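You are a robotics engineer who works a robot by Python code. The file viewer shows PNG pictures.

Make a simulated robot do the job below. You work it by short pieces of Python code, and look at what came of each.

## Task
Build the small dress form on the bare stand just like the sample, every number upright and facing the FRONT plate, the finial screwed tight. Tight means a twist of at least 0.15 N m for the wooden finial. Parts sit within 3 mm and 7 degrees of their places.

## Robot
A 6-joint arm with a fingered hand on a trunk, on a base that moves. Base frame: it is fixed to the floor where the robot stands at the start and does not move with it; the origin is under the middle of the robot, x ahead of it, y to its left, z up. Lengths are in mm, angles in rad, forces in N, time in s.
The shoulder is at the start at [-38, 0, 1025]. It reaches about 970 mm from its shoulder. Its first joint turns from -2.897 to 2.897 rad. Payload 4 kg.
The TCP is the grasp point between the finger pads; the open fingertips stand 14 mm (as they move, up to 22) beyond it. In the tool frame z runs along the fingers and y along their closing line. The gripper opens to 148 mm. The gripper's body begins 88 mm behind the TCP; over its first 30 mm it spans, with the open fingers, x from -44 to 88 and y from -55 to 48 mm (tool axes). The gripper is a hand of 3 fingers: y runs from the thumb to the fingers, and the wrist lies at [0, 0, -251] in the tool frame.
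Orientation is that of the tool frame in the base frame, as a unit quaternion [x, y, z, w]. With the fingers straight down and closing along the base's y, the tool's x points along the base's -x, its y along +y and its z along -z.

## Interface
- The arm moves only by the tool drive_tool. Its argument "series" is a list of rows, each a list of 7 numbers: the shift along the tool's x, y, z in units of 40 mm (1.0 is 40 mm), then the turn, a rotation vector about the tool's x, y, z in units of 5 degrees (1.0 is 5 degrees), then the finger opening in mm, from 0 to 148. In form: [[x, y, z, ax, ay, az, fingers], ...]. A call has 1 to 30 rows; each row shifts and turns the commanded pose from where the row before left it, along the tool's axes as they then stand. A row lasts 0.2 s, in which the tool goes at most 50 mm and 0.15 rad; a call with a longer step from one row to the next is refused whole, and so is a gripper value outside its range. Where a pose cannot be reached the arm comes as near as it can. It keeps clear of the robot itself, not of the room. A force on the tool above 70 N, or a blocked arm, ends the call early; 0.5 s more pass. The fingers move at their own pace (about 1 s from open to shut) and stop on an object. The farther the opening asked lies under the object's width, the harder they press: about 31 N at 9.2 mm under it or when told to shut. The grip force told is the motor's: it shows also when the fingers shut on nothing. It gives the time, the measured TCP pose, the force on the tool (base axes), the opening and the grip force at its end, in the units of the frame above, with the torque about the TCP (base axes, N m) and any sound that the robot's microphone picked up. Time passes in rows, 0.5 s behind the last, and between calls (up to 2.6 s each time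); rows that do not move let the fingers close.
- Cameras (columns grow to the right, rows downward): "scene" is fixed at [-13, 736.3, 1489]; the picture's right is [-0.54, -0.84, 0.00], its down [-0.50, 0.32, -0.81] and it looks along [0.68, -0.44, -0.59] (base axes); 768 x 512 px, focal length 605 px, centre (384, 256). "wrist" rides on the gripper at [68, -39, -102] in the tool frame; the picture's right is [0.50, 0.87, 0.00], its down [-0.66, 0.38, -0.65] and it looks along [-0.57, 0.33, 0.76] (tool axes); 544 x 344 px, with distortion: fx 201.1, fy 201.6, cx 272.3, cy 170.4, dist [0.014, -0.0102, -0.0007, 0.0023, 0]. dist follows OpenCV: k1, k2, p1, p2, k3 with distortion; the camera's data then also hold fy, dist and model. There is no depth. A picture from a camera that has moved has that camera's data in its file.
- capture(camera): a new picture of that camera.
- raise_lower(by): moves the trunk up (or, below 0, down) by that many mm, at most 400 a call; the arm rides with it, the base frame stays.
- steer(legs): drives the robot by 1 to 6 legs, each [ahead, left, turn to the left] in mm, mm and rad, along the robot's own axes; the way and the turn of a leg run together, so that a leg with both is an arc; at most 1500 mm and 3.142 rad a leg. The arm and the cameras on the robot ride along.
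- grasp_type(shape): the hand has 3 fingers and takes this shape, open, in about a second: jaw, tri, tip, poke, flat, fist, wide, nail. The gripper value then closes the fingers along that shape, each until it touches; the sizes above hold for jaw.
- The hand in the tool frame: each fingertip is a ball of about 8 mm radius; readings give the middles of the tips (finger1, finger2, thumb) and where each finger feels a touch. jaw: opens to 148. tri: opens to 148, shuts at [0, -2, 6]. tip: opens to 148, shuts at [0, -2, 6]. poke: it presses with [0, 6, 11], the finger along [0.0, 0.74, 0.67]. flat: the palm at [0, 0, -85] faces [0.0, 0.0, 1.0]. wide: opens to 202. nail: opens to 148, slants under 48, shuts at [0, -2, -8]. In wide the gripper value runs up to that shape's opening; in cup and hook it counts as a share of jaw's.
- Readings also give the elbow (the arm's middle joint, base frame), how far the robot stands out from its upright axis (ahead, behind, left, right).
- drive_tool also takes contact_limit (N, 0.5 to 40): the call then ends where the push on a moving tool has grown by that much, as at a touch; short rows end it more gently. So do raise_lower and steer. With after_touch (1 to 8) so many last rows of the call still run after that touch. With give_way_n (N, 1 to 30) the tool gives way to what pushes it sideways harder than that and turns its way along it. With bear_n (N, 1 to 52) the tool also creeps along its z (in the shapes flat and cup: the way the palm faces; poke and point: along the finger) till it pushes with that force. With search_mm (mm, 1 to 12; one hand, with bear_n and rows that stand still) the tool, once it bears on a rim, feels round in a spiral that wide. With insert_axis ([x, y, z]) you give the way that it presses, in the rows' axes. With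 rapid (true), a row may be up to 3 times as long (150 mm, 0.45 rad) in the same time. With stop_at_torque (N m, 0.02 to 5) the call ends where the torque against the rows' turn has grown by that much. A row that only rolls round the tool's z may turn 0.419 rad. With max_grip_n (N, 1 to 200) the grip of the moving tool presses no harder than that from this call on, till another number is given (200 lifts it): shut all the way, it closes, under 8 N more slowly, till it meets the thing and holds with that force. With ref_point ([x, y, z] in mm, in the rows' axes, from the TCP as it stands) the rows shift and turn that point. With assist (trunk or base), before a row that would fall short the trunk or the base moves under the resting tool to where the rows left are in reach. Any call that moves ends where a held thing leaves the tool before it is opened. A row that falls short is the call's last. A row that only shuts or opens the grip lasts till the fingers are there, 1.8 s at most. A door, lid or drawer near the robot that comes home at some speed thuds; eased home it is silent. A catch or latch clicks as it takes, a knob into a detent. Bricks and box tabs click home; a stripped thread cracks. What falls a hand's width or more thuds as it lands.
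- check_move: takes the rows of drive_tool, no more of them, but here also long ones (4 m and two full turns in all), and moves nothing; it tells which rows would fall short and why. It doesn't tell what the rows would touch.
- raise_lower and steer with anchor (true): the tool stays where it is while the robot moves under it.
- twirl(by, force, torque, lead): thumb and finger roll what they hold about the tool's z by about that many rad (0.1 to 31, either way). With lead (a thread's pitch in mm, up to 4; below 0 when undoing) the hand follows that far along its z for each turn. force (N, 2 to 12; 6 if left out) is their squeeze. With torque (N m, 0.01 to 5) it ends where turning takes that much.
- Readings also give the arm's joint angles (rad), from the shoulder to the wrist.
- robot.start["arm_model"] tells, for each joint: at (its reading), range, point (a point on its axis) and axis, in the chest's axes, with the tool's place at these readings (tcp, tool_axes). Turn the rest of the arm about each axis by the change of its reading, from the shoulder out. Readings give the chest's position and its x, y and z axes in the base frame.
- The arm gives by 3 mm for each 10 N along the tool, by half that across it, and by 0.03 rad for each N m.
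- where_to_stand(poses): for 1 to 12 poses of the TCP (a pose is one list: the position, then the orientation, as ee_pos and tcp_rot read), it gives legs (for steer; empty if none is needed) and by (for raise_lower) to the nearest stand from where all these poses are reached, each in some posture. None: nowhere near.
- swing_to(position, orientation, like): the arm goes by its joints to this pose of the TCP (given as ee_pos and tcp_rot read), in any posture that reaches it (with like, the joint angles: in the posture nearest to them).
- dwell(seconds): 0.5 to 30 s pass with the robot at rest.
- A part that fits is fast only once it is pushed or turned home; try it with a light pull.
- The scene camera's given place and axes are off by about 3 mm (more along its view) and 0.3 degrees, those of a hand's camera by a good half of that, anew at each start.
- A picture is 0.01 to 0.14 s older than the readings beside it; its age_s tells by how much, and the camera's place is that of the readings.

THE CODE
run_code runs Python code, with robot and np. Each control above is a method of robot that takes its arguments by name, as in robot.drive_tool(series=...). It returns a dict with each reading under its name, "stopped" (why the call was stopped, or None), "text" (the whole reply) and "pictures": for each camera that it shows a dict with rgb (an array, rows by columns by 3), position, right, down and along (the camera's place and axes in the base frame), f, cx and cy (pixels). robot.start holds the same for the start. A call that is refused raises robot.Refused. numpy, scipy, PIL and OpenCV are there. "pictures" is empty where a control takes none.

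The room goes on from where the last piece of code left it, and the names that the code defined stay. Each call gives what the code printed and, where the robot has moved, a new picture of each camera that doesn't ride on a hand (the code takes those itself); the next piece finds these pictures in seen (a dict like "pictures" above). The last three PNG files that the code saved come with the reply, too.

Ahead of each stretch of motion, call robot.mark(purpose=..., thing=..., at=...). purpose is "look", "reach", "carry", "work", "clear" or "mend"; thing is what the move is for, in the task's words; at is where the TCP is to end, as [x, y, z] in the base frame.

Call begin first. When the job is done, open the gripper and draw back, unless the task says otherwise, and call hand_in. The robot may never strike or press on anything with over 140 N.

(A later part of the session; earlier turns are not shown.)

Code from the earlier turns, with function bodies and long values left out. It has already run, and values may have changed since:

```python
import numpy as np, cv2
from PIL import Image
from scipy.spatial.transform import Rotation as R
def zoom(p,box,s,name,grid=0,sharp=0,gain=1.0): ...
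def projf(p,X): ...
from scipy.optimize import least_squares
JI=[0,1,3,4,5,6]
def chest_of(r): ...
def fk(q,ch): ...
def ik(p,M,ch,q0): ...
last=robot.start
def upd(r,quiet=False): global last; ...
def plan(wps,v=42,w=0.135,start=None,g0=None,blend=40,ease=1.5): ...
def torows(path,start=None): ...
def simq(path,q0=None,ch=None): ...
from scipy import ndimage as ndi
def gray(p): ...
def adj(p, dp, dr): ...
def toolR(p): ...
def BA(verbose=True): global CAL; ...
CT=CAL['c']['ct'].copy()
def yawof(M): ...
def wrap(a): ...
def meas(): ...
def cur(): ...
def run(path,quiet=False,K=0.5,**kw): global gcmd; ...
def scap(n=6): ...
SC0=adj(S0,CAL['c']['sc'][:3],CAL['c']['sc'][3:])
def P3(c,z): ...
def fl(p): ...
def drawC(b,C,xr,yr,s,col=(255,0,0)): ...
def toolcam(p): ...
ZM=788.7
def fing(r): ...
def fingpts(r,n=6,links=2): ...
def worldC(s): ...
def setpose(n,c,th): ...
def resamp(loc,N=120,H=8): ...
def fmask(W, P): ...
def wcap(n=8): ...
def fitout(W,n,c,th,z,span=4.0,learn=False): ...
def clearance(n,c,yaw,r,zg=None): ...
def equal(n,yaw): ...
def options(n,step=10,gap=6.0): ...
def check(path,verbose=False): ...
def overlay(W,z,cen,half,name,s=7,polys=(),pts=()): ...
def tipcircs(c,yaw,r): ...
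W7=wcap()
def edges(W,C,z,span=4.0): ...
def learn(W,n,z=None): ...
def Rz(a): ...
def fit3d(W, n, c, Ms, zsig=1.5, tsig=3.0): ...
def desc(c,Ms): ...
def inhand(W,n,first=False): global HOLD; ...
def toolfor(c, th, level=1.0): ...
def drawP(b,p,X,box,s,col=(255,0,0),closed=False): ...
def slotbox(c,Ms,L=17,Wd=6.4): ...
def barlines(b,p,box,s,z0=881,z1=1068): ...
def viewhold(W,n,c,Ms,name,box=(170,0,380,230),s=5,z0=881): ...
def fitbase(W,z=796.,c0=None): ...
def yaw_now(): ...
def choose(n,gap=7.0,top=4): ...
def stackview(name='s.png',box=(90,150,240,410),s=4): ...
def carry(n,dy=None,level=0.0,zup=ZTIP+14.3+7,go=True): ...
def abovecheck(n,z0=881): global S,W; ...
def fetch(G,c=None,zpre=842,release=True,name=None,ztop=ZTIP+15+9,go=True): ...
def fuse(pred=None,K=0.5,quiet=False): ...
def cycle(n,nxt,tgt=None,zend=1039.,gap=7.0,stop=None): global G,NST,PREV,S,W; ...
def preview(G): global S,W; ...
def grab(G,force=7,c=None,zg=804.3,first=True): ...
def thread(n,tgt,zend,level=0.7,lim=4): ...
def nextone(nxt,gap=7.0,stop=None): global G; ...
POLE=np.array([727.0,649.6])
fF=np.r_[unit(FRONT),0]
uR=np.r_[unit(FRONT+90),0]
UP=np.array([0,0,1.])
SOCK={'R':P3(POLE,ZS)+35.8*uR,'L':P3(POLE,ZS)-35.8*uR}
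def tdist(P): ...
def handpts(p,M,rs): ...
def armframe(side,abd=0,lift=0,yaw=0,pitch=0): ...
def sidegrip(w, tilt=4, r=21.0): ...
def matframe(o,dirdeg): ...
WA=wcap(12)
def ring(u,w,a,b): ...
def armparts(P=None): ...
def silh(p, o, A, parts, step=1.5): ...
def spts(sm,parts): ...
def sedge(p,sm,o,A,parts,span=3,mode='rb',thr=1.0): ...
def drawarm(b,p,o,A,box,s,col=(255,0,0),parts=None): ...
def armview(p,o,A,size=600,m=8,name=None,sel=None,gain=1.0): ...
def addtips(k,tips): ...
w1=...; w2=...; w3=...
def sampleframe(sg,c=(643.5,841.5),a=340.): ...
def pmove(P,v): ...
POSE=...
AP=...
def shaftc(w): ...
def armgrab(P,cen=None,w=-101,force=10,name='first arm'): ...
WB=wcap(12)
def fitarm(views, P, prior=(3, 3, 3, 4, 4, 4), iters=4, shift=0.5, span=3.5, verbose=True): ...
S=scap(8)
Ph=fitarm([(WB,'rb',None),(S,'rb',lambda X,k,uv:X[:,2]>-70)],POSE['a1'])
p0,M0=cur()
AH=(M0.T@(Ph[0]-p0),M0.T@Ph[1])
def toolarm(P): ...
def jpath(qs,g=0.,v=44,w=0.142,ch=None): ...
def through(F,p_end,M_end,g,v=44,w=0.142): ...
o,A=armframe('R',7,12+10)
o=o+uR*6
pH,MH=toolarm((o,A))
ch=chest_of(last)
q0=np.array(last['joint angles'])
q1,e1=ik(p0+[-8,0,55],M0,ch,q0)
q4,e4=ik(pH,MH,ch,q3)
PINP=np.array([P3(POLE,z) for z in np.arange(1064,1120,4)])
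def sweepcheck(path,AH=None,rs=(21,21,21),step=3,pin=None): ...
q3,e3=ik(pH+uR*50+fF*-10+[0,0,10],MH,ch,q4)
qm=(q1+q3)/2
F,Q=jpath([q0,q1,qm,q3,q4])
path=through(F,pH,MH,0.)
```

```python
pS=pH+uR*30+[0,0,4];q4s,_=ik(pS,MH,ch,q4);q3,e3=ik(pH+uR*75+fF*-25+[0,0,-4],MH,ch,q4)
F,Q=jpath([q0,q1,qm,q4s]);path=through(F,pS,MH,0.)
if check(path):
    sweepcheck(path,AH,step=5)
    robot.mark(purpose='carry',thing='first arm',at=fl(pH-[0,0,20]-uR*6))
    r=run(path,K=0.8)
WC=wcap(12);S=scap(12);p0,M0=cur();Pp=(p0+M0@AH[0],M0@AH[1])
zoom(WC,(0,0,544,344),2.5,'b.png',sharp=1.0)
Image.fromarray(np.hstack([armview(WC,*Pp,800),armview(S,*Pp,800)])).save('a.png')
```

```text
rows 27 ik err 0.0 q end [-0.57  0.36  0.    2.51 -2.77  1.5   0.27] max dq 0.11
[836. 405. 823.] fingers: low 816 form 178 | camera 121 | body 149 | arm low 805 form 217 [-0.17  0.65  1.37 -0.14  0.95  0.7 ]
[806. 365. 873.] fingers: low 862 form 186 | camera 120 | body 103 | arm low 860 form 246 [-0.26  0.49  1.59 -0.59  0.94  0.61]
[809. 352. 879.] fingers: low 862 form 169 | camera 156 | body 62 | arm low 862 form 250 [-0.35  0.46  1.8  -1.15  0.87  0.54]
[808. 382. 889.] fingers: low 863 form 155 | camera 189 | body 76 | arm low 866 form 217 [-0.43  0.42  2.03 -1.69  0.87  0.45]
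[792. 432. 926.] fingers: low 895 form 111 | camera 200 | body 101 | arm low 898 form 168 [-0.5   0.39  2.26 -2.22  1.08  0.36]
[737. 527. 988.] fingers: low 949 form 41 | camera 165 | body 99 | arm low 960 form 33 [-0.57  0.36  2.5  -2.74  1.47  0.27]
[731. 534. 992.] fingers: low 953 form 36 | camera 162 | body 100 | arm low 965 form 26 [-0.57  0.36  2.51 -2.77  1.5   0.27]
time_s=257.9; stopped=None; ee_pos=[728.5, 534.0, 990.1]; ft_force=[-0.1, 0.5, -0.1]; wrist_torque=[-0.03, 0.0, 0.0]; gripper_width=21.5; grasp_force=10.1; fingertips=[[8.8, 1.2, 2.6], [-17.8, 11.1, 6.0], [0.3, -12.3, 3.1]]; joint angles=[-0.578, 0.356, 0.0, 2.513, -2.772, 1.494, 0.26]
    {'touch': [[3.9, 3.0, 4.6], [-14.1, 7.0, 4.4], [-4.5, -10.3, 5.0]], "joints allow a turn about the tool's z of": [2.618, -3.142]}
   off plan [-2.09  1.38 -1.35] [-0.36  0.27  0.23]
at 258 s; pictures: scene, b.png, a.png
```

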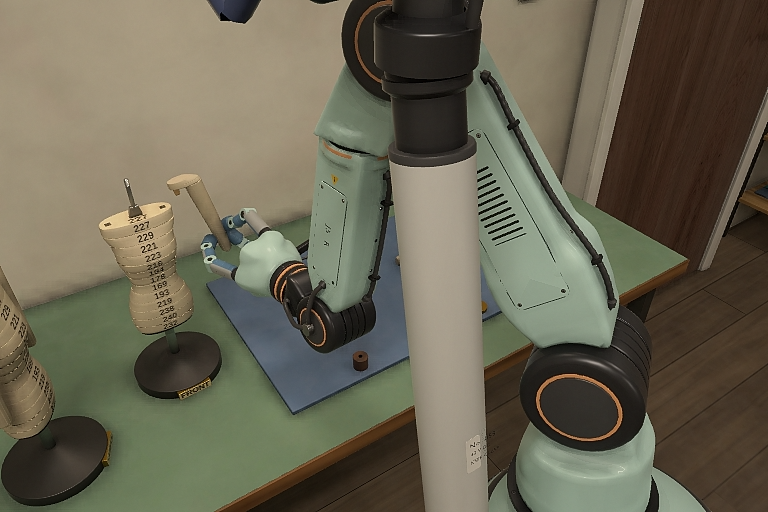

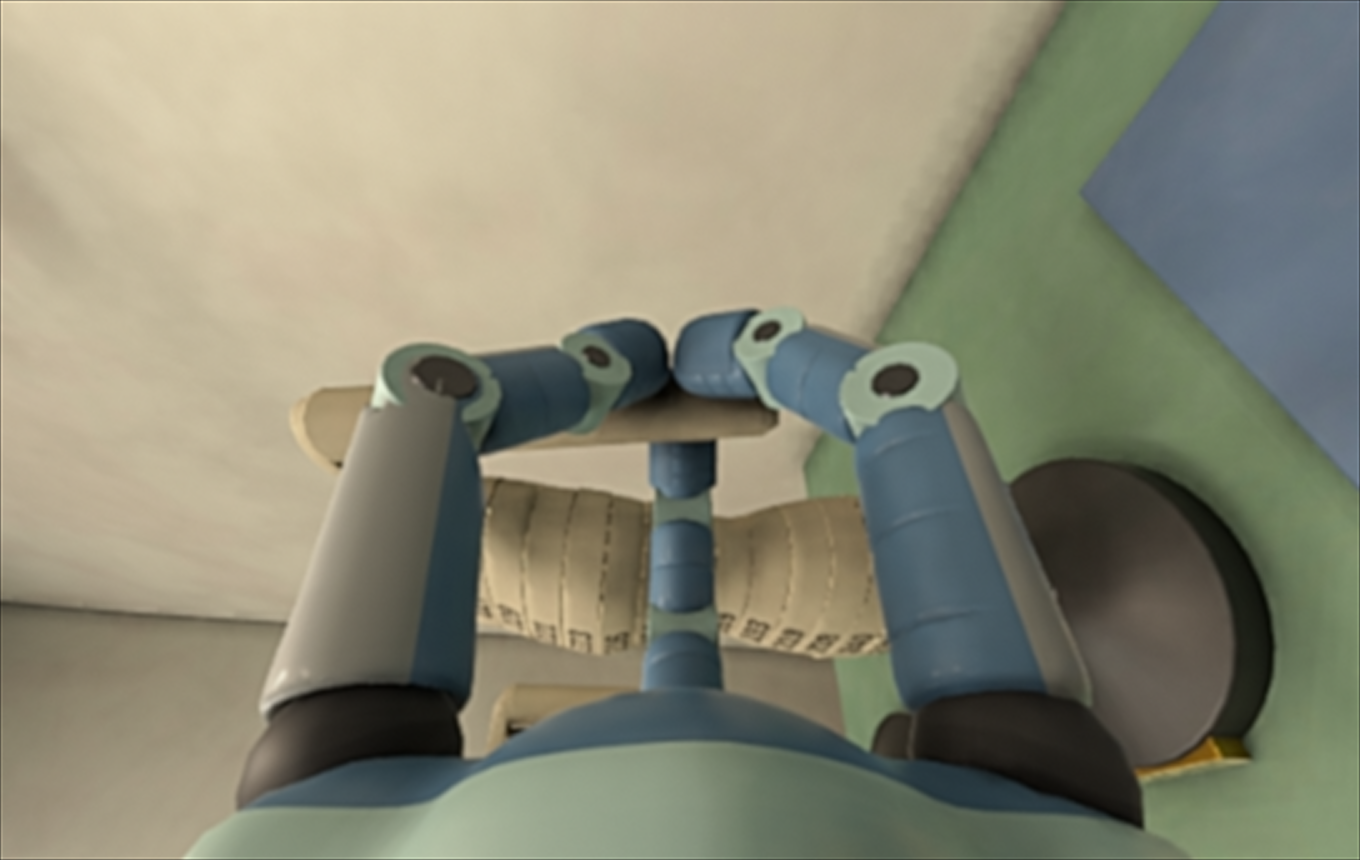

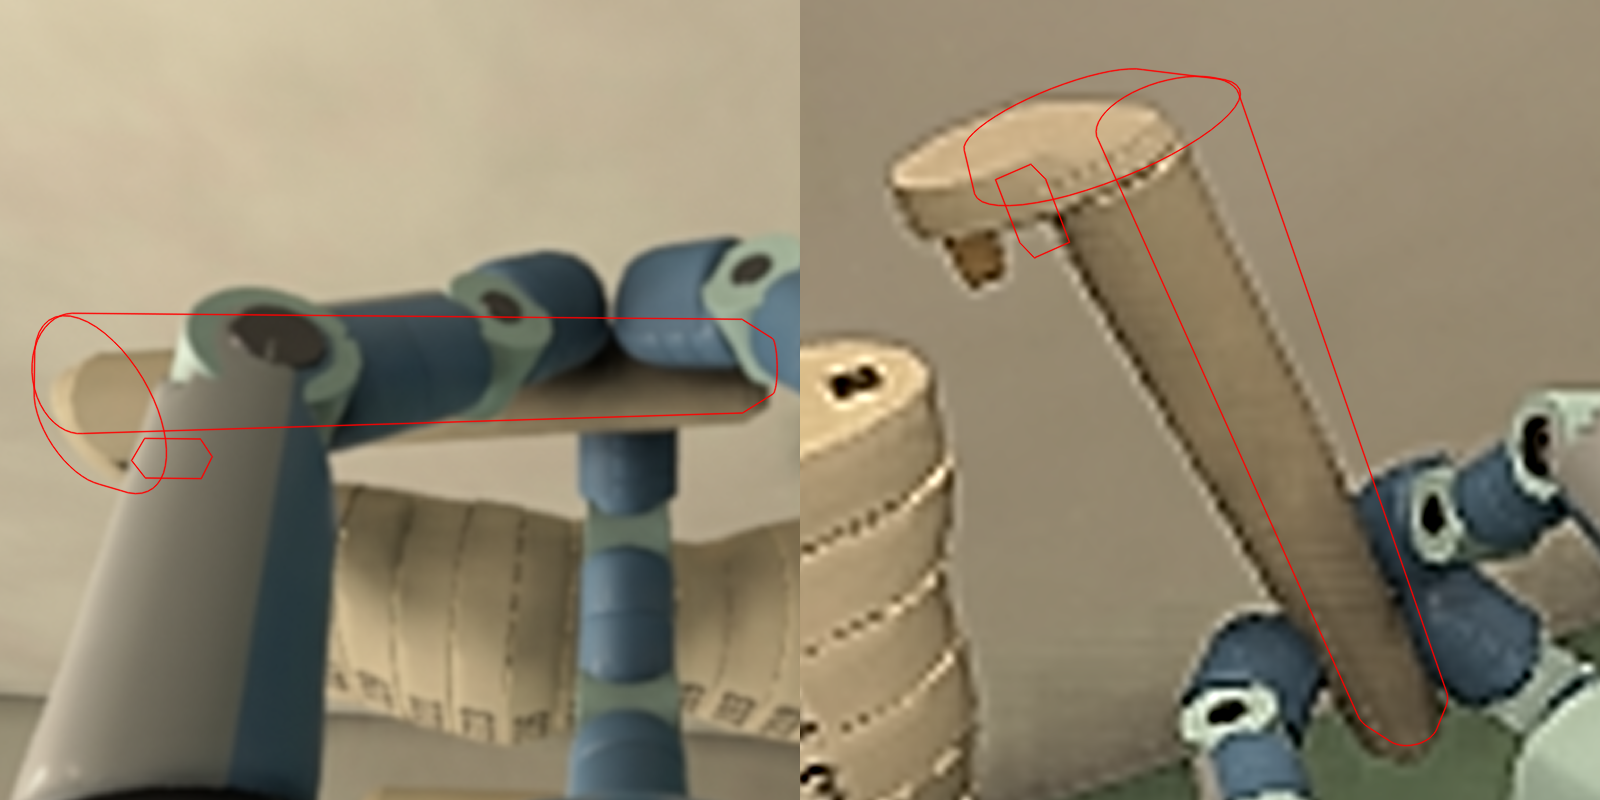

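```python
def armparts(P=None):
    P=P or AP
    sh=np.vstack([ring(P['u0'],0,P['a0'],P['b0']),ring(P['u1'],-P['L'],P['a1'],P['b1']),ring(P['u1'],-P['Le'],P['a1']*P['ke'],P['b1']*P['ke'])])
    cap_=np.vstack([ring(P['uc'],0,P['ac'],P['bc']),ring(P['ut'],P['h'],P['at'],P['bt'])])
    peg=np.array([[x*s/2,y*s/2,z] for x in(-1,1) for y in(-1,1) for z,s in((0,P['s']),(-P['l']+4,P['s']),(-P['l'],P['s']-1.5))])
    return [sh,cap_,peg]
AP['l']=11
def rotabout(P,c,rv):
    Rr=R.from_rotvec(np.radians(P[1]@np.array(rv,float))).as_matrix();cw=P[0]+P[1]@np.array(c,float);return cw+Rr@(P[0]-cw),Rr@P[1]
P0=rotabout(Pp,(28,0,-101),(0,-5.5,0));P0=(P0[0]-P0[1][:,0]*2.5,P0[1])
def state(P):
    X=uR;A0=np.array([X,np.cross(UP,X),UP]).T;e=R.from_matrix(A0.T@P[1]).as_euler('zyx',degrees=True)
    tip=P[0]+P[1]@np.array([0,0,-AP['l']]);return 'peg tip vs R socket (out,back,up) %s  yaw %.1f abd %.1f pitch %.1f'%(A0.T@(tip-SOCK['R']),e[0],-e[1],e[2])
print(state(Pp))
for yaw0 in (-12,0,12):
    P1=rotabout(P0,(27,0,-50),(0,0,yaw0))
    Ph=fitarm([(WC,'g',None),(S,'g',lambda X,k,uv:X[:,2]>-80)],P1,prior=(5,5,5,5,5,10),iters=6,shift=[0.3,0.7],span=4);print(state(Ph))
Image.fromarray(np.hstack([armview(WC,*Ph,800),armview(S,*Ph,800)])).save('a.png')
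zoom(S,(160,168,215,205),20,'b.png',grid=5)
zoom(WC,(105,140,165,205),14,'c.png',grid=5,sharp=1);0
```

```text
peg tip vs R socket (out,back,up) [34.47 -1.37 13.7 ]  yaw 0.2 abd 7.3 pitch -0.2
 fit [ 0.38  0.44 -0.34 -1.07  0.7  -4.55 -0.01  0.   -0.36  0.08  1.39  0.64] [96, 119] res 0.14
peg tip vs R socket (out,back,up) [26.27  7.22  9.41]  yaw -16.6 abd 11.8 pitch -1.1
 fit [  0.51   0.79  -0.31  -0.99   0.77 -16.8   -0.01   0.    -0.34   0.1    1.43   0.65] [94, 119] res 0.14
peg tip vs R socket (out,back,up) [26.28  7.35  9.43]  yaw -16.8 abd 11.9 pitch -1.1
 fit [  0.13   1.41  -0.75  -1.11   0.95 -22.1   -0.02  -0.    -0.26   0.16   0.56   0.68] [80, 121] res 0.14
peg tip vs R socket (out,back,up) [25.11  4.93  8.76]  yaw -10.2 abd 11.8 pitch -1.3
at 258 s; pictures: a.png, b.png, c.png
```

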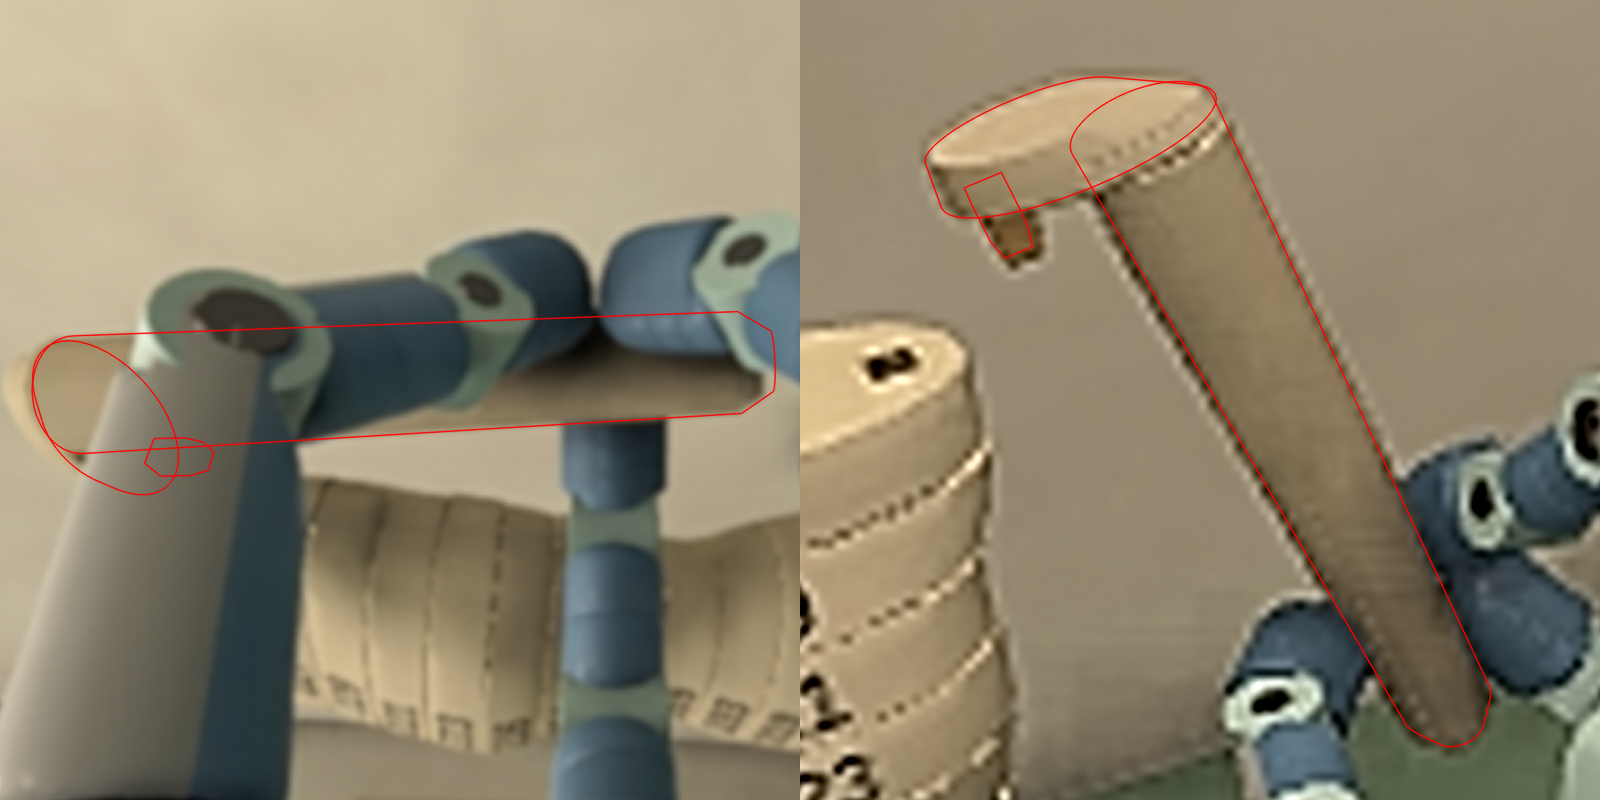

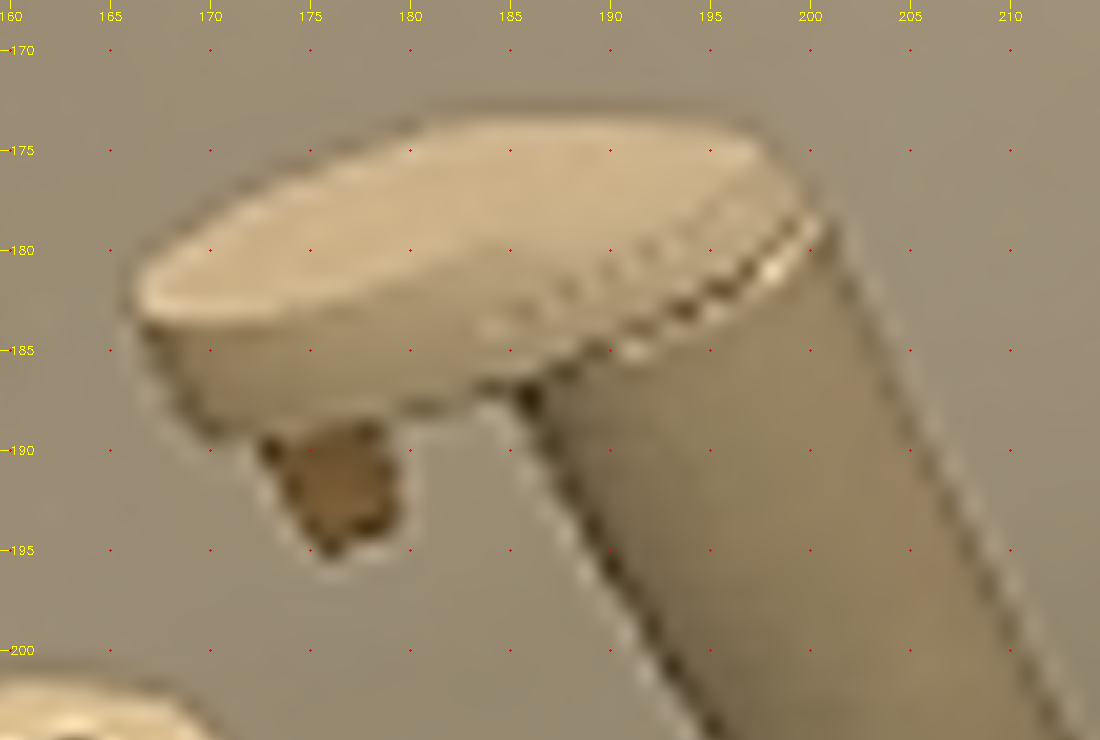

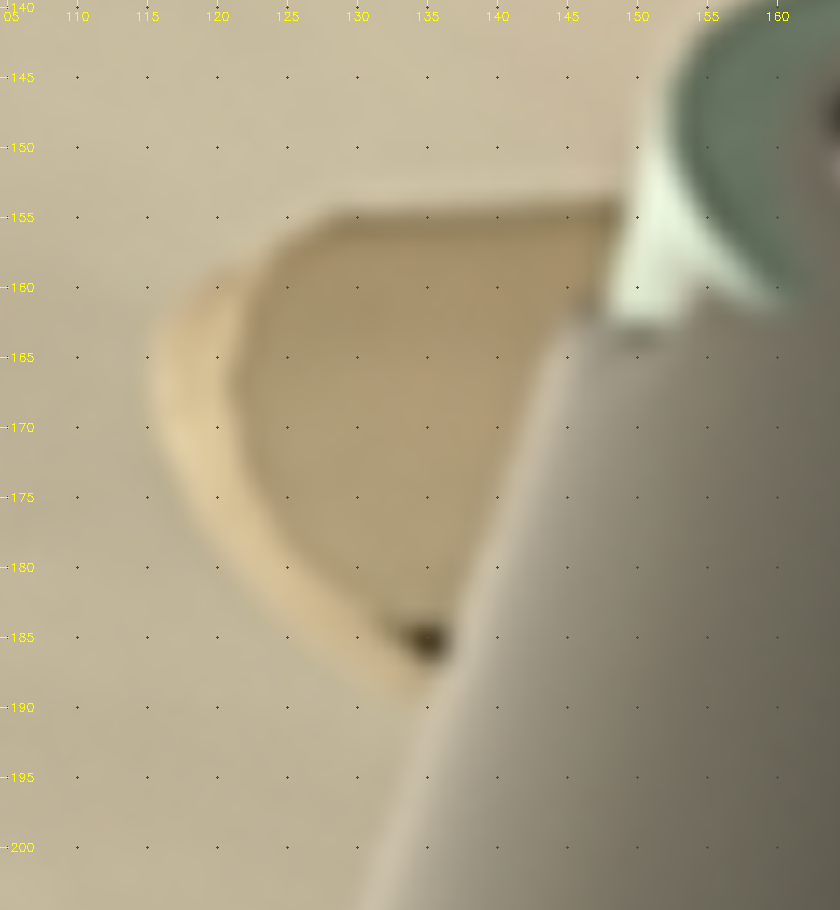

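```python
AP.update(bt=11.3,bc=12,h=8.3,at=17,ut=10.3,l=12)
SCur=S
VIEWS=[(SC0,'a1','g'),(w1,'a1','g'),(w3,'a1','g'),(WA,'a1','rb'),(SC0,'a2','g'),(W7,'a1','g'),(w2,'sR','g'),(w2,'sL','g'),(WC,'h','g'),(SCur,'h','g')]
def lumedge(p,sm,o,A,parts,span,thr=0.5):
    # outermost clear edge along the normal, by brightness and colour
    X=np.array([s[4] for s in sm]);N=np.array([s[5] for s in sm]);s=np.arange(-span-1,span+1.01,0.1)
    uv=(X[:,None]+N[:,None]*s[None,:,None]).astype(np.float32);I=cv2.remap(p['rgb'].astype(np.float32),uv[...,0],uv[...,1],cv2.INTER_CUBIC)
    g=np.linalg.norm(ndi.gaussian_filter1d(I,4,axis=1,order=1),axis=-1)[:,10:-10]*2;ss=s[10:-10]
    k=(g*np.exp(-0.5*(ss/(span*0.9))**2)).argmax(1);ok=(k>0)&(k<g.shape[1]-1)&(g.max(1)>thr)
    if 'tips' in p: ok&=~fmask(p,o+spts(sm,parts)@A.T)
    return X+N*ss[k][:,None],N,ok
POSE['h']=rotabout(Ph,(27,0,-50),(0,0,-4));POSE['h']=(POSE['h'][0]+[0,0,-0.5],POSE['h'][1])
POSE['a1']=(POSE['a1'][0]+[0.5,-0.5,1.5],POSE['a1'][1]);POSE['a2']=(POSE['a2'][0]+[0.5,0.5,0.5],POSE['a2'][1])
keys=list(AP);AP0=dict(AP);sig=dict.fromkeys(keys,1.5);sig.update(ke=0.15,s=0.3,l=1.5,L=3,Le=3);sh=np.zeros((len(VIEWS),3));samp=np.array([643.2,841.,341.])
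POSE['sL']=sampleframe(1,samp[:2],samp[2]);POSE['sR']=sampleframe(-1,samp[:2],samp[2])
for it in range(6):
    parts=armparts();D=[]
    for (p,k,m),s_ in zip(VIEWS,sh):
        q=dict(p);q['cx']=p['cx']+s_[0];q['cy']=p['cy']+s_[1];sm=silh(q,*POSE[k],parts,1.0);X=spts(sm,parts);kk=np.array([x[0] for x in sm])
        E,N,ok=lumedge(q,sm,*POSE[k],parts,2.5 if it<3 else 1.5) if m=='g' else sedge(q,sm,*POSE[k],parts,2,'rb',0.8)
        if k[0]=='s': ok&=(kk!=2)&~((X[:,0]<20)&(np.abs(X[:,2]+10)<12))
        if k[0]=='a' and m=='g':   # skip edges that lie in the arm's own shadow
            I=cv2.remap(p['rgb'][...,0].astype(np.float32),*(E-N*1.5).astype(np.float32).T[:,:,None],cv2.INTER_LINEAR).ravel();ok&=I>125
        if p is SCur: ok&=X[:,2]>-80
        D.append(([x for x,o_ in zip(sm,ok) if o_],E[ok],N[ok]))
    def un(x):
        P=dict(zip(keys,x[:len(keys)]));i=len(keys);PO={k:pmove(POSE[k],x[i+6*j:i+6*j+6]) for j,k in enumerate(('a1','a2','h'))}
        s_=x[i+18:i+21];PO['sL']=sampleframe(1,s_[:2],s_[2]);PO['sR']=sampleframe(-1,s_[:2],s_[2]);return P,PO,s_,x[i+21:].reshape(-1,3)
    def f(x):
        P,PO,s_,sh_=un(x);pa=armparts(P);r=[np.array([(P[k]-AP0[k])/sig[k] for k in keys]),(s_-[643.5,841.5,340])/[2,2,2],(sh_/[0.6,0.6,0.15]).ravel()]
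        for (p,k,m),(sm,E,N),d in zip(VIEWS,D,sh_):
            e=((projf(p,PO[k][0]+spts(sm,pa)@PO[k][1].T)+d[:2]-E)*N).sum(1)+d[2];r.append(np.sign(e)*np.sqrt(np.log1p((e/0.5)**2))*0.6)
        for k in('a1','a2'):
            z=(PO[k][0]+np.vstack(pa[:2])@PO[k][1].T)[:,2];r.append([(min(z[:48].min(),z[144:].min())-ZM)*1.5,(z[48:96].min()-ZM)*1.5])
        return np.concatenate(r)
    s=least_squares(f,np.r_[[AP[k] for k in keys],np.zeros(18),samp,sh.ravel()],max_nfev=10)
    AP,POSE,samp,sh=un(s.x)
print({k:round(float(v),1) for k,v in AP.items()},samp,sh.round(1).tolist());print(state(POSE['h']))
for k in('a1','a2'): print(k,POSE[k][0],POSE[k][1].T.round(3).tolist())
def shp(p,d): q=dict(p);q['cx']=p['cx']+d[0];q['cy']=p['cy']+d[1];return q
ims=[armview(shp(p,d),*POSE[k],400,sel=-30,m=5) for (p,k,m),d in zip(VIEWS,sh)]
Image.fromarray(np.vstack([np.hstack([ims[i] for i in r_]) for r_ in ((0,2,4,5),(6,7,8,9))])).save('a.png')
```

```text
{'u0': 24.3, 'a0': 12.6, 'b0': 10.1, 'u1': 29.0, 'a1': 7.8, 'b1': 10.9, 'L': 122.4, 'Le': 127.9, 'ke': 0.6, 'uc': 15.2, 'ac': 22.9, 'bc': 10.4, 'h': 8.9, 'ut': 10.5, 'at': 17.2, 'bt': 8.7, 's': 6.2, 'l': 12.8} [643.63 839.89 341.83] [[0.4, 0.3, -0.2], [-0.2, -0.3, -0.1], [0.0, -0.4, -0.1], [0.1, -0.4, 0.3], [0.0, 0.0, -0.2], [0.0, 0.1, -0.0], [-0.1, 0.5, -0.0], [-0.1, -0.0, -0.1], [-0.3, -0.3, 0.0], [-0.2, 0.8, 0.1]]
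peg tip vs R socket (out,back,up) [28.04  8.14  5.93]  yaw -19.2 abd 12.2 pitch -0.3
a1 [740.5  362.34 797.87] [[-0.081, 0.995, 0.061], [-0.006, 0.061, -0.998], [-0.997, -0.081, 0.001]]
a2 [782.03  89.95 799.07] [[-1.0, -0.03, 0.005], [-0.005, 0.003, -1.0], [0.03, -1.0, -0.003]]
at 258 s; pictures: a.png
```

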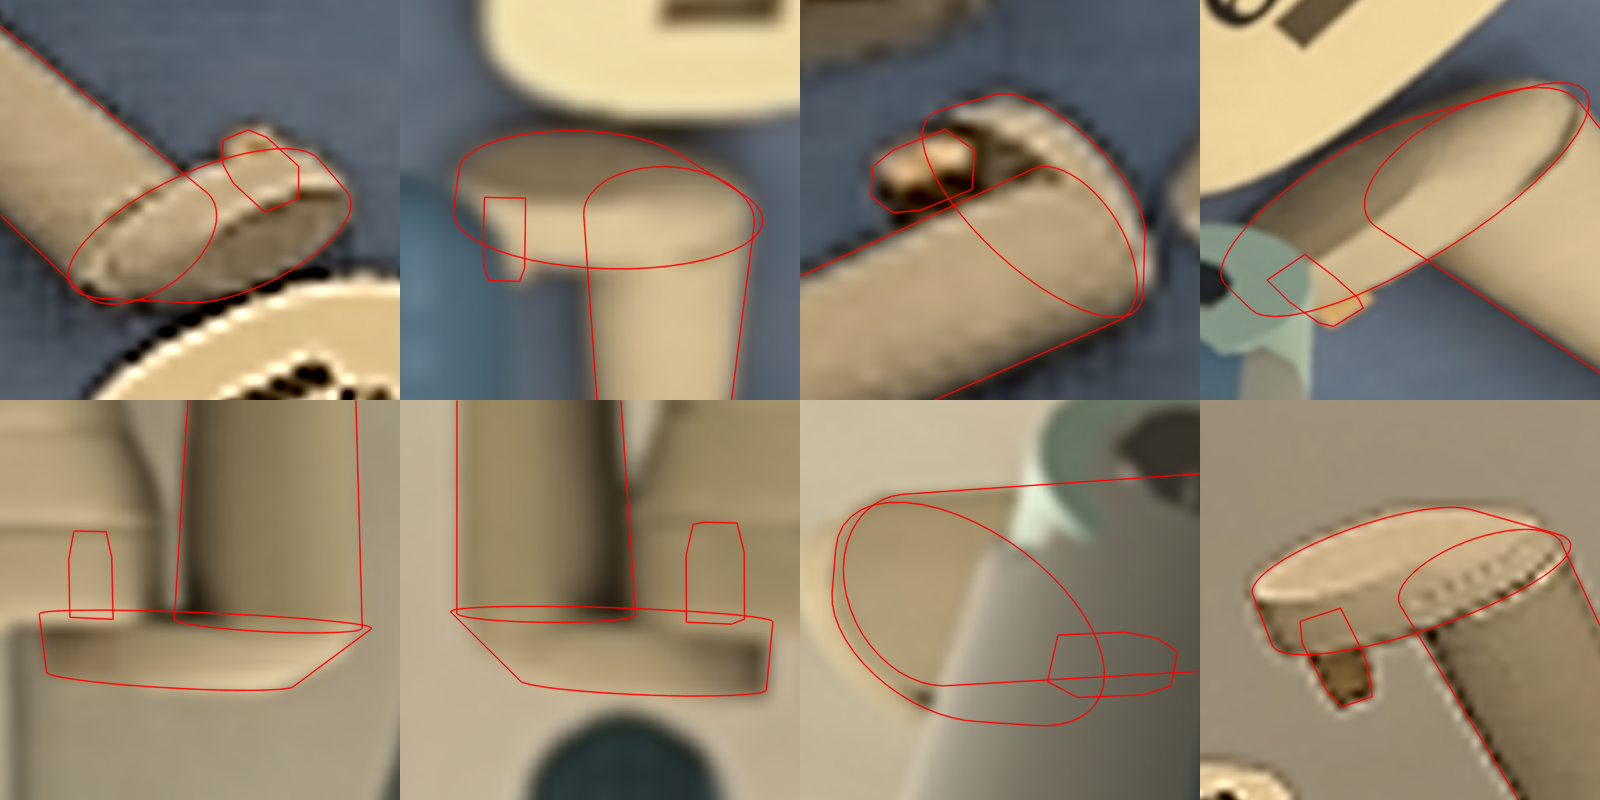

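```python
Ph=rotabout(POSE['h'],(26,0,-50),(0,0,3));Ph=(Ph[0]+[0,0,0.7],Ph[1]);print(state(Ph))
p0,M0=cur();AH=(M0.T@(Ph[0]-p0),M0.T@Ph[1])
def armframe(side,abd=0,lift=0,yaw=0,pitch=0,du=0,dv=0):
    # lift: height of the peg's tip over the shoulder's top
    X=uR if side=='R' else -uR;A0=np.array([X,np.cross(UP,X),UP]).T
    A=A0@R.from_euler('zyx',[yaw,-abd,pitch],degrees=True).as_matrix()
    return SOCK[side]+A0@np.array([du,dv,lift])-A@np.array([0,0,-AP['l']]),A
for dx,dy in ((0,0),(0,-60),(0,-90),(0,-120),(-20,-120)):
    ch=chest_of(last);ch=(ch[0]+[dx,dy,0],ch[1]);s=''
    for abd,lift,back in ((5,4,0),(2,-12,0),(2,-12,30)):
        p,M=toolarm(armframe('R',abd,lift));p=p-back*M[:,2];q,e=ik(p,M,ch,last['joint angles']);s+=' %s e%.0f'%(q[[3,4]],e)
    print(dx,dy,s)
for abd in (0,2,4,6):
    for lift in (2,-12):
        p,M=toolarm(armframe('R',abd,lift));print(abd,lift,p,M[:,2],'room shut %.1f open %.1f'%(tdist(handpts(p,M,(9,21,12))).min()-9.3,tdist(handpts(p,M,(27,27,27))).min()-9.3))
```

```text
peg tip vs R socket (out,back,up) [27.64  6.84  6.55]  yaw -16.2 abd 12.2 pitch -0.3
0 0  [ 2.48 -2.86] e33 [ 2.47 -2.86] e33 [ 2.56 -2.86] e31
0 -60  [ 2.39 -2.86] e17 [ 2.37 -2.86] e17 [ 2.46 -2.86] e15
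0 -90  [ 2.34 -2.86] e9 [ 2.32 -2.86] e10 [ 2.41 -2.86] e7
0 -120  [ 2.28 -2.86] e2 [ 2.26 -2.86] e2 [ 2.35 -2.86] e0
-20 -120  [ 2.23 -2.86] e6 [ 2.21 -2.86] e6 [ 2.3  -2.86] e4
0 2 [729.58 578.39 977.21] [0.89 0.46 0.02] room shut 4.0 open 0.3
0 -12 [729.58 578.39 963.21] [0.89 0.46 0.02] room shut 6.8 open 3.0
2 2 [729.79 575.31 978.5 ] [0.89 0.46 0.01] room shut 6.5 open 2.9
2 -12 [729.79 575.31 964.5 ] [0.89 0.46 0.01] room shut 9.3 open 5.7
4 2 [730.   572.28 979.9 ] [ 0.89  0.46 -0.01] room shut 9.0 open 5.4
4 -12 [730.   572.28 965.9 ] [ 0.89  0.46 -0.01] room shut 11.9 open 8.2
6 2 [730.21 569.3  981.4 ] [ 0.89  0.46 -0.02] room shut 11.4 open 7.9
6 -12 [730.21 569.3  967.4 ] [ 0.89  0.46 -0.02] room shut 14.4 open 10.8
at 258 s; pictures: none, as the robot has not moved
```

```python
robot.mark(purpose='carry',thing='first arm',at=fl(toolarm(armframe('R',2,-12))[0]))
pre=cur();r=upd(robot.steer(legs=[[0,-130,0]],anchor=True));print(r['robot x, y, heading'],r['chest position']);fuse(None);print(cur()[0]-pre[0])
WC2=wcap(10);S=scap(10);p0,M0=cur();Pp=(p0+M0@AH[0],M0@AH[1]);print(state(Pp))
Image.fromarray(np.hstack([armview(WC2,*Pp,700),armview(S,*Pp,700)])).save('a.png')
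p,M=toolarm(armframe('R',2,5,yaw=-1.5));path=plan([(p+uR*3+[0,0,2],M,0.,5),(p,M,0.)],v=12,w=0.08);check(path);sweepcheck(path,AH,rs=(9,21,12),step=1)
```

```text
time_s=260.9; stopped=None; ee_pos=[731.0, 536.8, 991.8]; ft_force=[0.1, 1.1, 0.1]; wrist_torque=[-0.04, -0.01, 0.05]; gripper_width=21.5; grasp_force=9.5; fingertips=[[9.1, 0.8, 1.0], [-17.8, 11.1, 6.0], [0.3, -12.3, 3.1]]; joint angles=[-0.866, 0.48, 0.0, 2.238, -2.48, 1.412, 0.101]
    {'touch': [[4.1, 3.0, 5.2], [-13.7, 7.2, 5.1], [-4.8, -9.1, 3.0]]}
[274.9, 199.7, -0.006] [205.9, 198.5, 1029.8]
[0.94 3.1  1.3 ]
peg tip vs R socket (out,back,up) [24.69  7.88  7.91]  yaw -16.2 abd 12.1 pitch -0.2
rows 6 ik err 0.0 q end [-0.78  0.5   0.    2.24 -2.82  1.37  0.36] max dq 0.09
[730. 541. 991.] fingers: low 959 form 29 | camera 157 | body 97 | arm low 964 form 12 [-0.86  0.48  2.24 -2.51  1.4   0.12]
[730. 549. 989.] fingers: low 956 form 23 | camera 153 | body 96 | arm low 962 form 8 [-0.84  0.48  2.25 -2.58  1.39  0.18]
[730. 558. 987.] fingers: low 953 form 17 | camera 147 | body 94 | arm low 960 form 7 [-0.82  0.48  2.25 -2.67  1.38  0.25]
[729. 566. 985.] fingers: low 950 form 12 | camera 142 | body 92 | arm low 958 form 8 [-0.8   0.49  2.25 -2.76  1.37  0.32]
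[729. 572. 983.] fingers: low 947 form 8 | camera 138 | body 91 | arm low 957 form 8 [-0.78  0.49  2.25 -2.82  1.37  0.37]
[729. 575. 982.] fingers: low 945 form 6 | camera 136 | body 89 | arm low 955 form 9 [-0.78  0.5   2.24 -2.82  1.37  0.36]
at 261 s; pictures: scene, a.png
```

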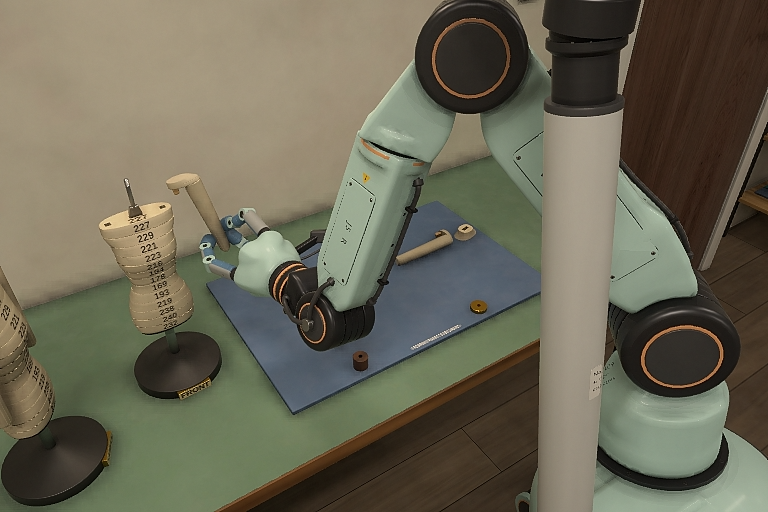

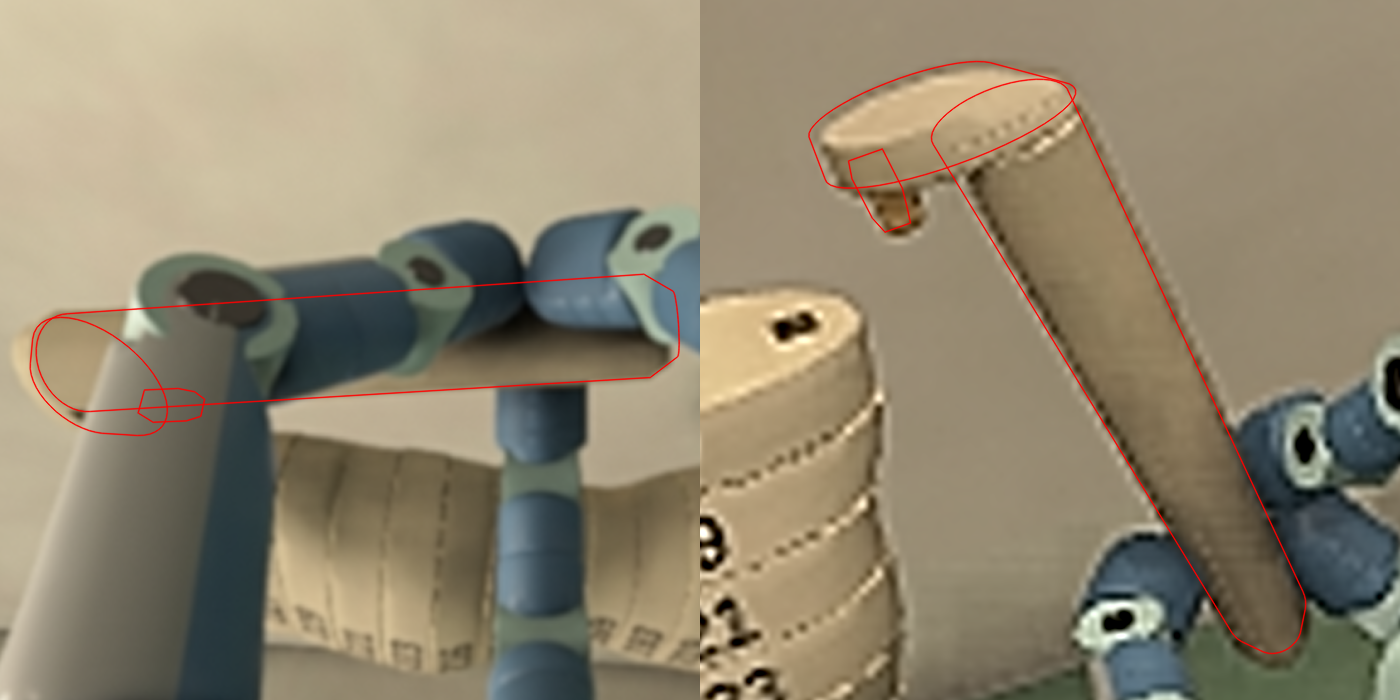

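```python
def blob(p,uv,rad=(5,3.5),ang=-15):
    G=gray(p);x0,y0=uv
    for it in range(3):
        U,V=np.meshgrid(np.arange(int(x0)-8,int(x0)+9),np.arange(int(y0)-8,int(y0)+9));a=np.radians(ang);du=(U-x0)*np.cos(a)+(V-y0)*np.sin(a);dv=-(U-x0)*np.sin(a)+(V-y0)*np.cos(a)
        m=(du/rad[0])**2+(dv/rad[1])**2<1;I=G[V,U];w=np.clip(np.percentile(I[m],75)-I,0,None)*m;x0=(U*w).sum()/w.sum();y0=(V*w).sum()/w.sum()
    return np.array([x0,y0])
for k in 'RL':
    u=projf(S,[SOCK[k]])[0];print(k,u,blob(S,u+[1,0.5],(4.5,3))-u)
uS=blob(S,projf(S,[SOCK['R']])[0]+[1,0.5],(4.5,3));DS=uS-projf(S,[SOCK['R']])[0];uSL=blob(S,projf(S,[SOCK['L']])[0]+[1,0.5],(4.5,3))
Sempty=S
p,M=toolarm(armframe('R',2,6,yaw=-1.5));path=plan([(p+uR*3+[0,0,2],M,0.,5),(p,M,0.)],v=12,w=0.08)
r=run(path,K=0.5)
def lookarm(n=12,name='a.png'):
    global WD,S,Pp
    WD=wcap(n);S=shp(scap(n),DS);p0,M0=cur();Pp=(p0+M0@AH[0],M0@AH[1]);print('by the hand:',state(Pp))
    box=np.array((135,172,195,232));b=zoom(S,box,14,None);b2=b.copy();drawarm(b2,S,*Pp,box,14)
    Image.fromarray(np.hstack([b,b2])).save(name);armview(WD,*Pp,700,name='b.png')
lookarm()
```

```text
R [160.86 205.62] [0.99 0.77]
L [106.12 223.13] [1.   0.96]
time_s=262.4; stopped=None; ee_pos=[727.7, 575.9, 983.1]; ft_force=[-0.7, -0.2, 0.0]; wrist_torque=[0.01, 0.01, -0.03]; gripper_width=21.4; grasp_force=10.3; fingertips=[[9.1, 0.8, 1.0], [-19.2, 9.8, 6.1], [0.3, -12.3, 3.1]]; joint angles=[-0.782, 0.497, 0.0, 2.248, -2.822, 1.368, 0.367]
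    {'touch': [[4.1, 2.9, 6.0], [-15.1, 6.9, 5.9], [-4.4, -10.4, 3.4]], "joints allow a turn about the tool's z of": [2.618, -3.316]}
   off plan [-0.52  0.75 -0.01] [-0.16  0.24  0.27]
by the hand: peg tip vs R socket (out,back,up) [-0.51 -0.13  5.94]  yaw -1.4 abd 2.1 pitch -0.1
at 262 s; pictures: scene, a.png, b.png
```

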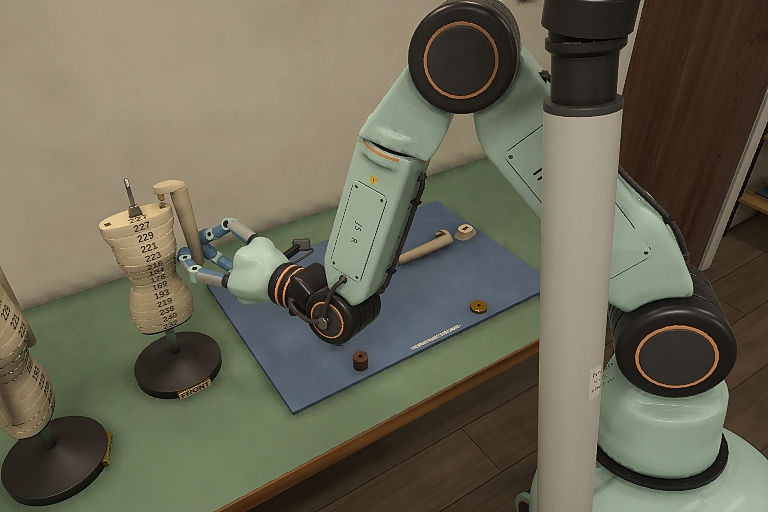

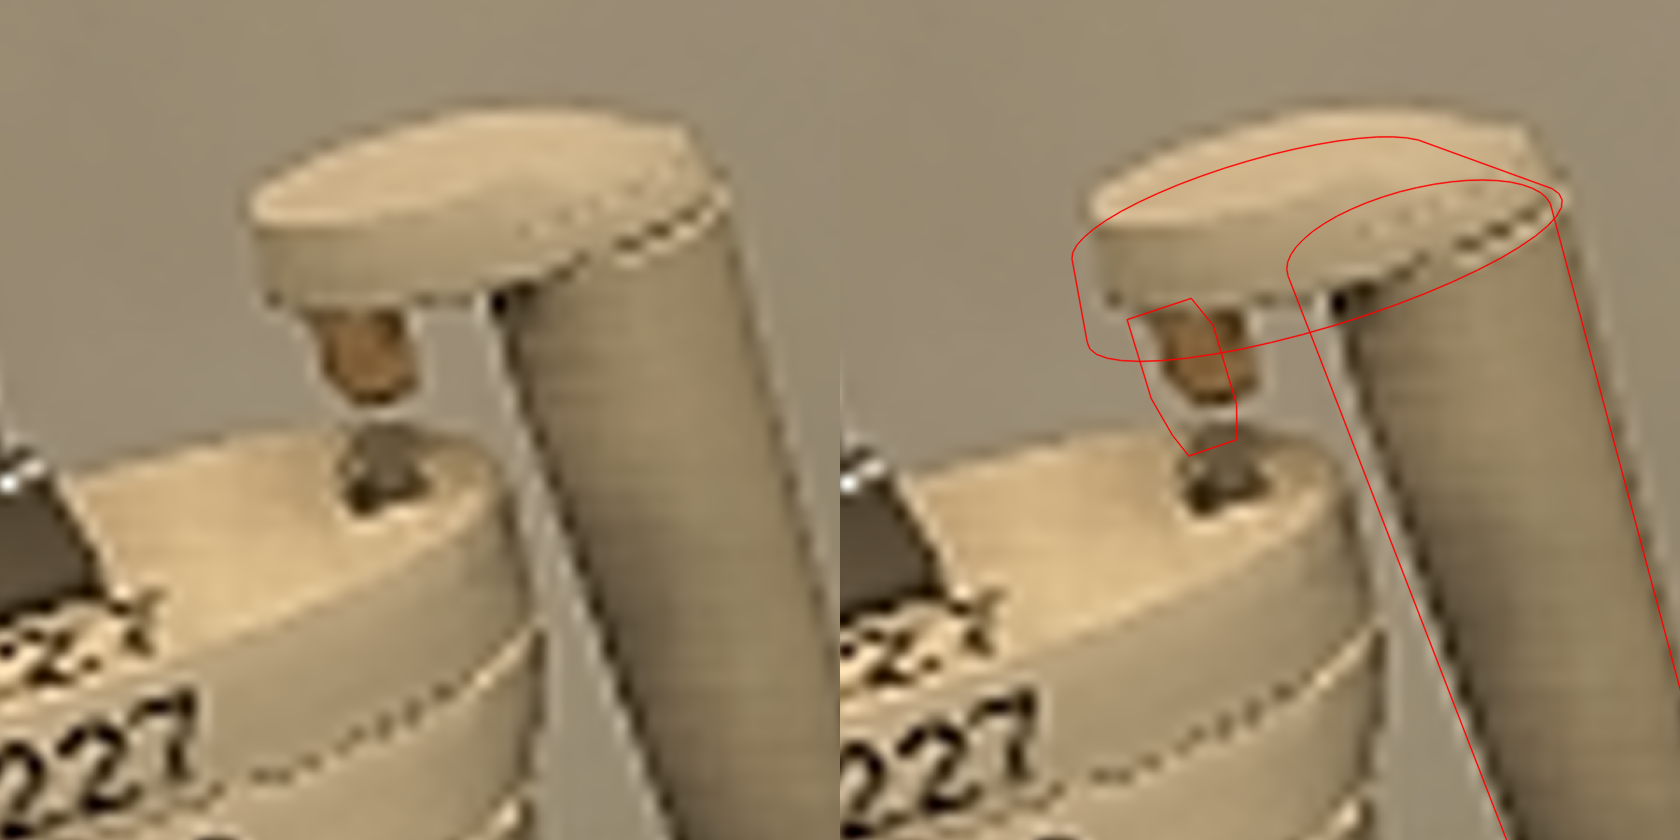

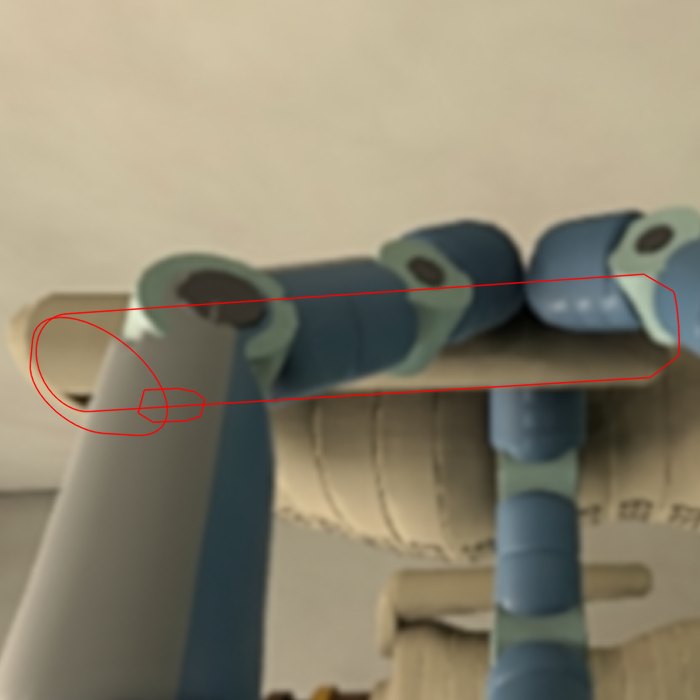

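```python
AP.update(uc=15,ac=22.3,bc=10.6,h=8.6,ut=9.5,at=16.6,bt=9.5,u0=24.6,a0=12.3,b0=10.4,b1=10.4,l=12.3)
def armparts(P=None):
    P=P or AP
    sh=np.vstack([ring(P['u0'],0,P['a0'],P['b0']),ring(P['u1'],-P['L'],P['a1'],P['b1']),ring(P['u1'],-P['Le'],P['a1']*P['ke'],P['b1']*P['ke'])])
    cap_=np.vstack([ring(P['uc'],0,P['ac'],P['bc']),ring(P['ut'],P['h'],P['at'],P['bt']),ring(P['uc']-1.2,P['h']*0.6,P['ac']-1.3,P['bc'])])
    peg=np.array([[x*s/2,y*s/2,z] for x in(-1,1) for y in(-1,1) for z,s in((0,P['s']),(-P['l']+4,P['s']),(-P['l'],P['s']-2))])
    return [sh,cap_,peg]
def fitarm(views,P,prior=(5,5,5,5,5,10),iters=7,span=4,verbose=True):
    # views: (picture, parts used, filter, shift sigma)
    allp=armparts();mid=np.array([25,0,-60.]);v=np.zeros(6+2*len(views))
    def mv(v):
        A=P[1]@R.from_rotvec(np.radians(v[3:6])).as_matrix();return P[0]+P[1]@(mid+v[:3])-A@mid,A
    for it in range(iters):
        o,A=mv(v);D=[]
        for n,(p,use,flt,sg) in enumerate(views):
            parts=[allp[i] for i in use];q=shp(p,v[6+2*n:8+2*n]);sm=silh(q,o,A,parts,1.0);E,N,ok=lumedge(q,sm,o,A,parts,span if it<3 else 1.5)
            if flt: ok&=flt(spts(sm,parts),np.array([use[s[0]] for s in sm]),np.array([s[5] for s in sm]))
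            D.append((spts([x for x,k in zip(sm,ok) if k],parts),E[ok],N[ok]))
        def f(v):
            o,A=mv(v);r=[v[:6]/np.array(prior)]
            for n,(vw,(X,E,N)) in enumerate(zip(views,D)):
                d=v[6+2*n:8+2*n];e=((projf(vw[0],o+X@A.T)+d-E)*N).sum(1);r+=[np.sign(e)*np.sqrt(np.log1p((e/0.6)**2))*0.6,d/vw[3]]
            return np.concatenate(r)
        s=least_squares(f,v);v=s.x
    if verbose: print(' fit',v.round(2),[len(d[0]) for d in D])
    return mv(v)
def showarm(P,name='a.png'):
    box=np.array((140,174,196,230));b=zoom(S,box,14,None);drawarm(b,S,*P,box,14)
    Image.fromarray(np.hstack([b,armview(WD,*P,784)])).save(name)
P0=rotabout(Pp,(28,0,-101),(-2,1.2,0))
fs=lambda X,k,n:(X[:,2]>-70)&~((k==0)&(X[:,0]<22)&(X[:,2]<-12))
for yaw0 in (-6,0,6):
    Ph=fitarm([(WD,[0],None,0.3),(S,[0,1,2],fs,0.25)],rotabout(P0,(27,0,-50),(0,0,yaw0)));print(state(Ph))
showarm(Ph)
print('earlier pose:',state(fitarm([(WC,[0],None,0.3),(shp(SCur,DS),[0,1,2],fs,0.25)],POSE['h'])))
```

```text
fit [ 0.1  -1.    1.12 -0.27  0.56  6.92 -0.01 -0.   -0.04  0.02] [161, 111]
peg tip vs R socket (out,back,up) [1.83 1.98 8.39]  yaw -0.5 abd 0.3 pitch -2.3
 fit [ 0.   -0.79  1.13 -0.27  0.56  0.95 -0.01 -0.   -0.02  0.02] [159, 111]
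peg tip vs R socket (out,back,up) [1.82 2.   8.39]  yaw -0.5 abd 0.3 pitch -2.4
 fit [-0.1  -0.61  1.23 -0.3   0.55 -3.87  0.01  0.01 -0.03 -0.02] [161, 110]
peg tip vs R socket (out,back,up) [1.76 1.5  8.5 ]  yaw 0.7 abd 0.3 pitch -2.4
 fit [-0.64 -0.4   1.9  -0.22  0.1   5.3  -0.18 -0.24 -0.29  0.38] [148, 106]
earlier pose: peg tip vs R socket (out,back,up) [26.3   5.92  8.03]  yaw -13.9 abd 12.0 pitch -0.5
at 262 s; pictures: a.png
```

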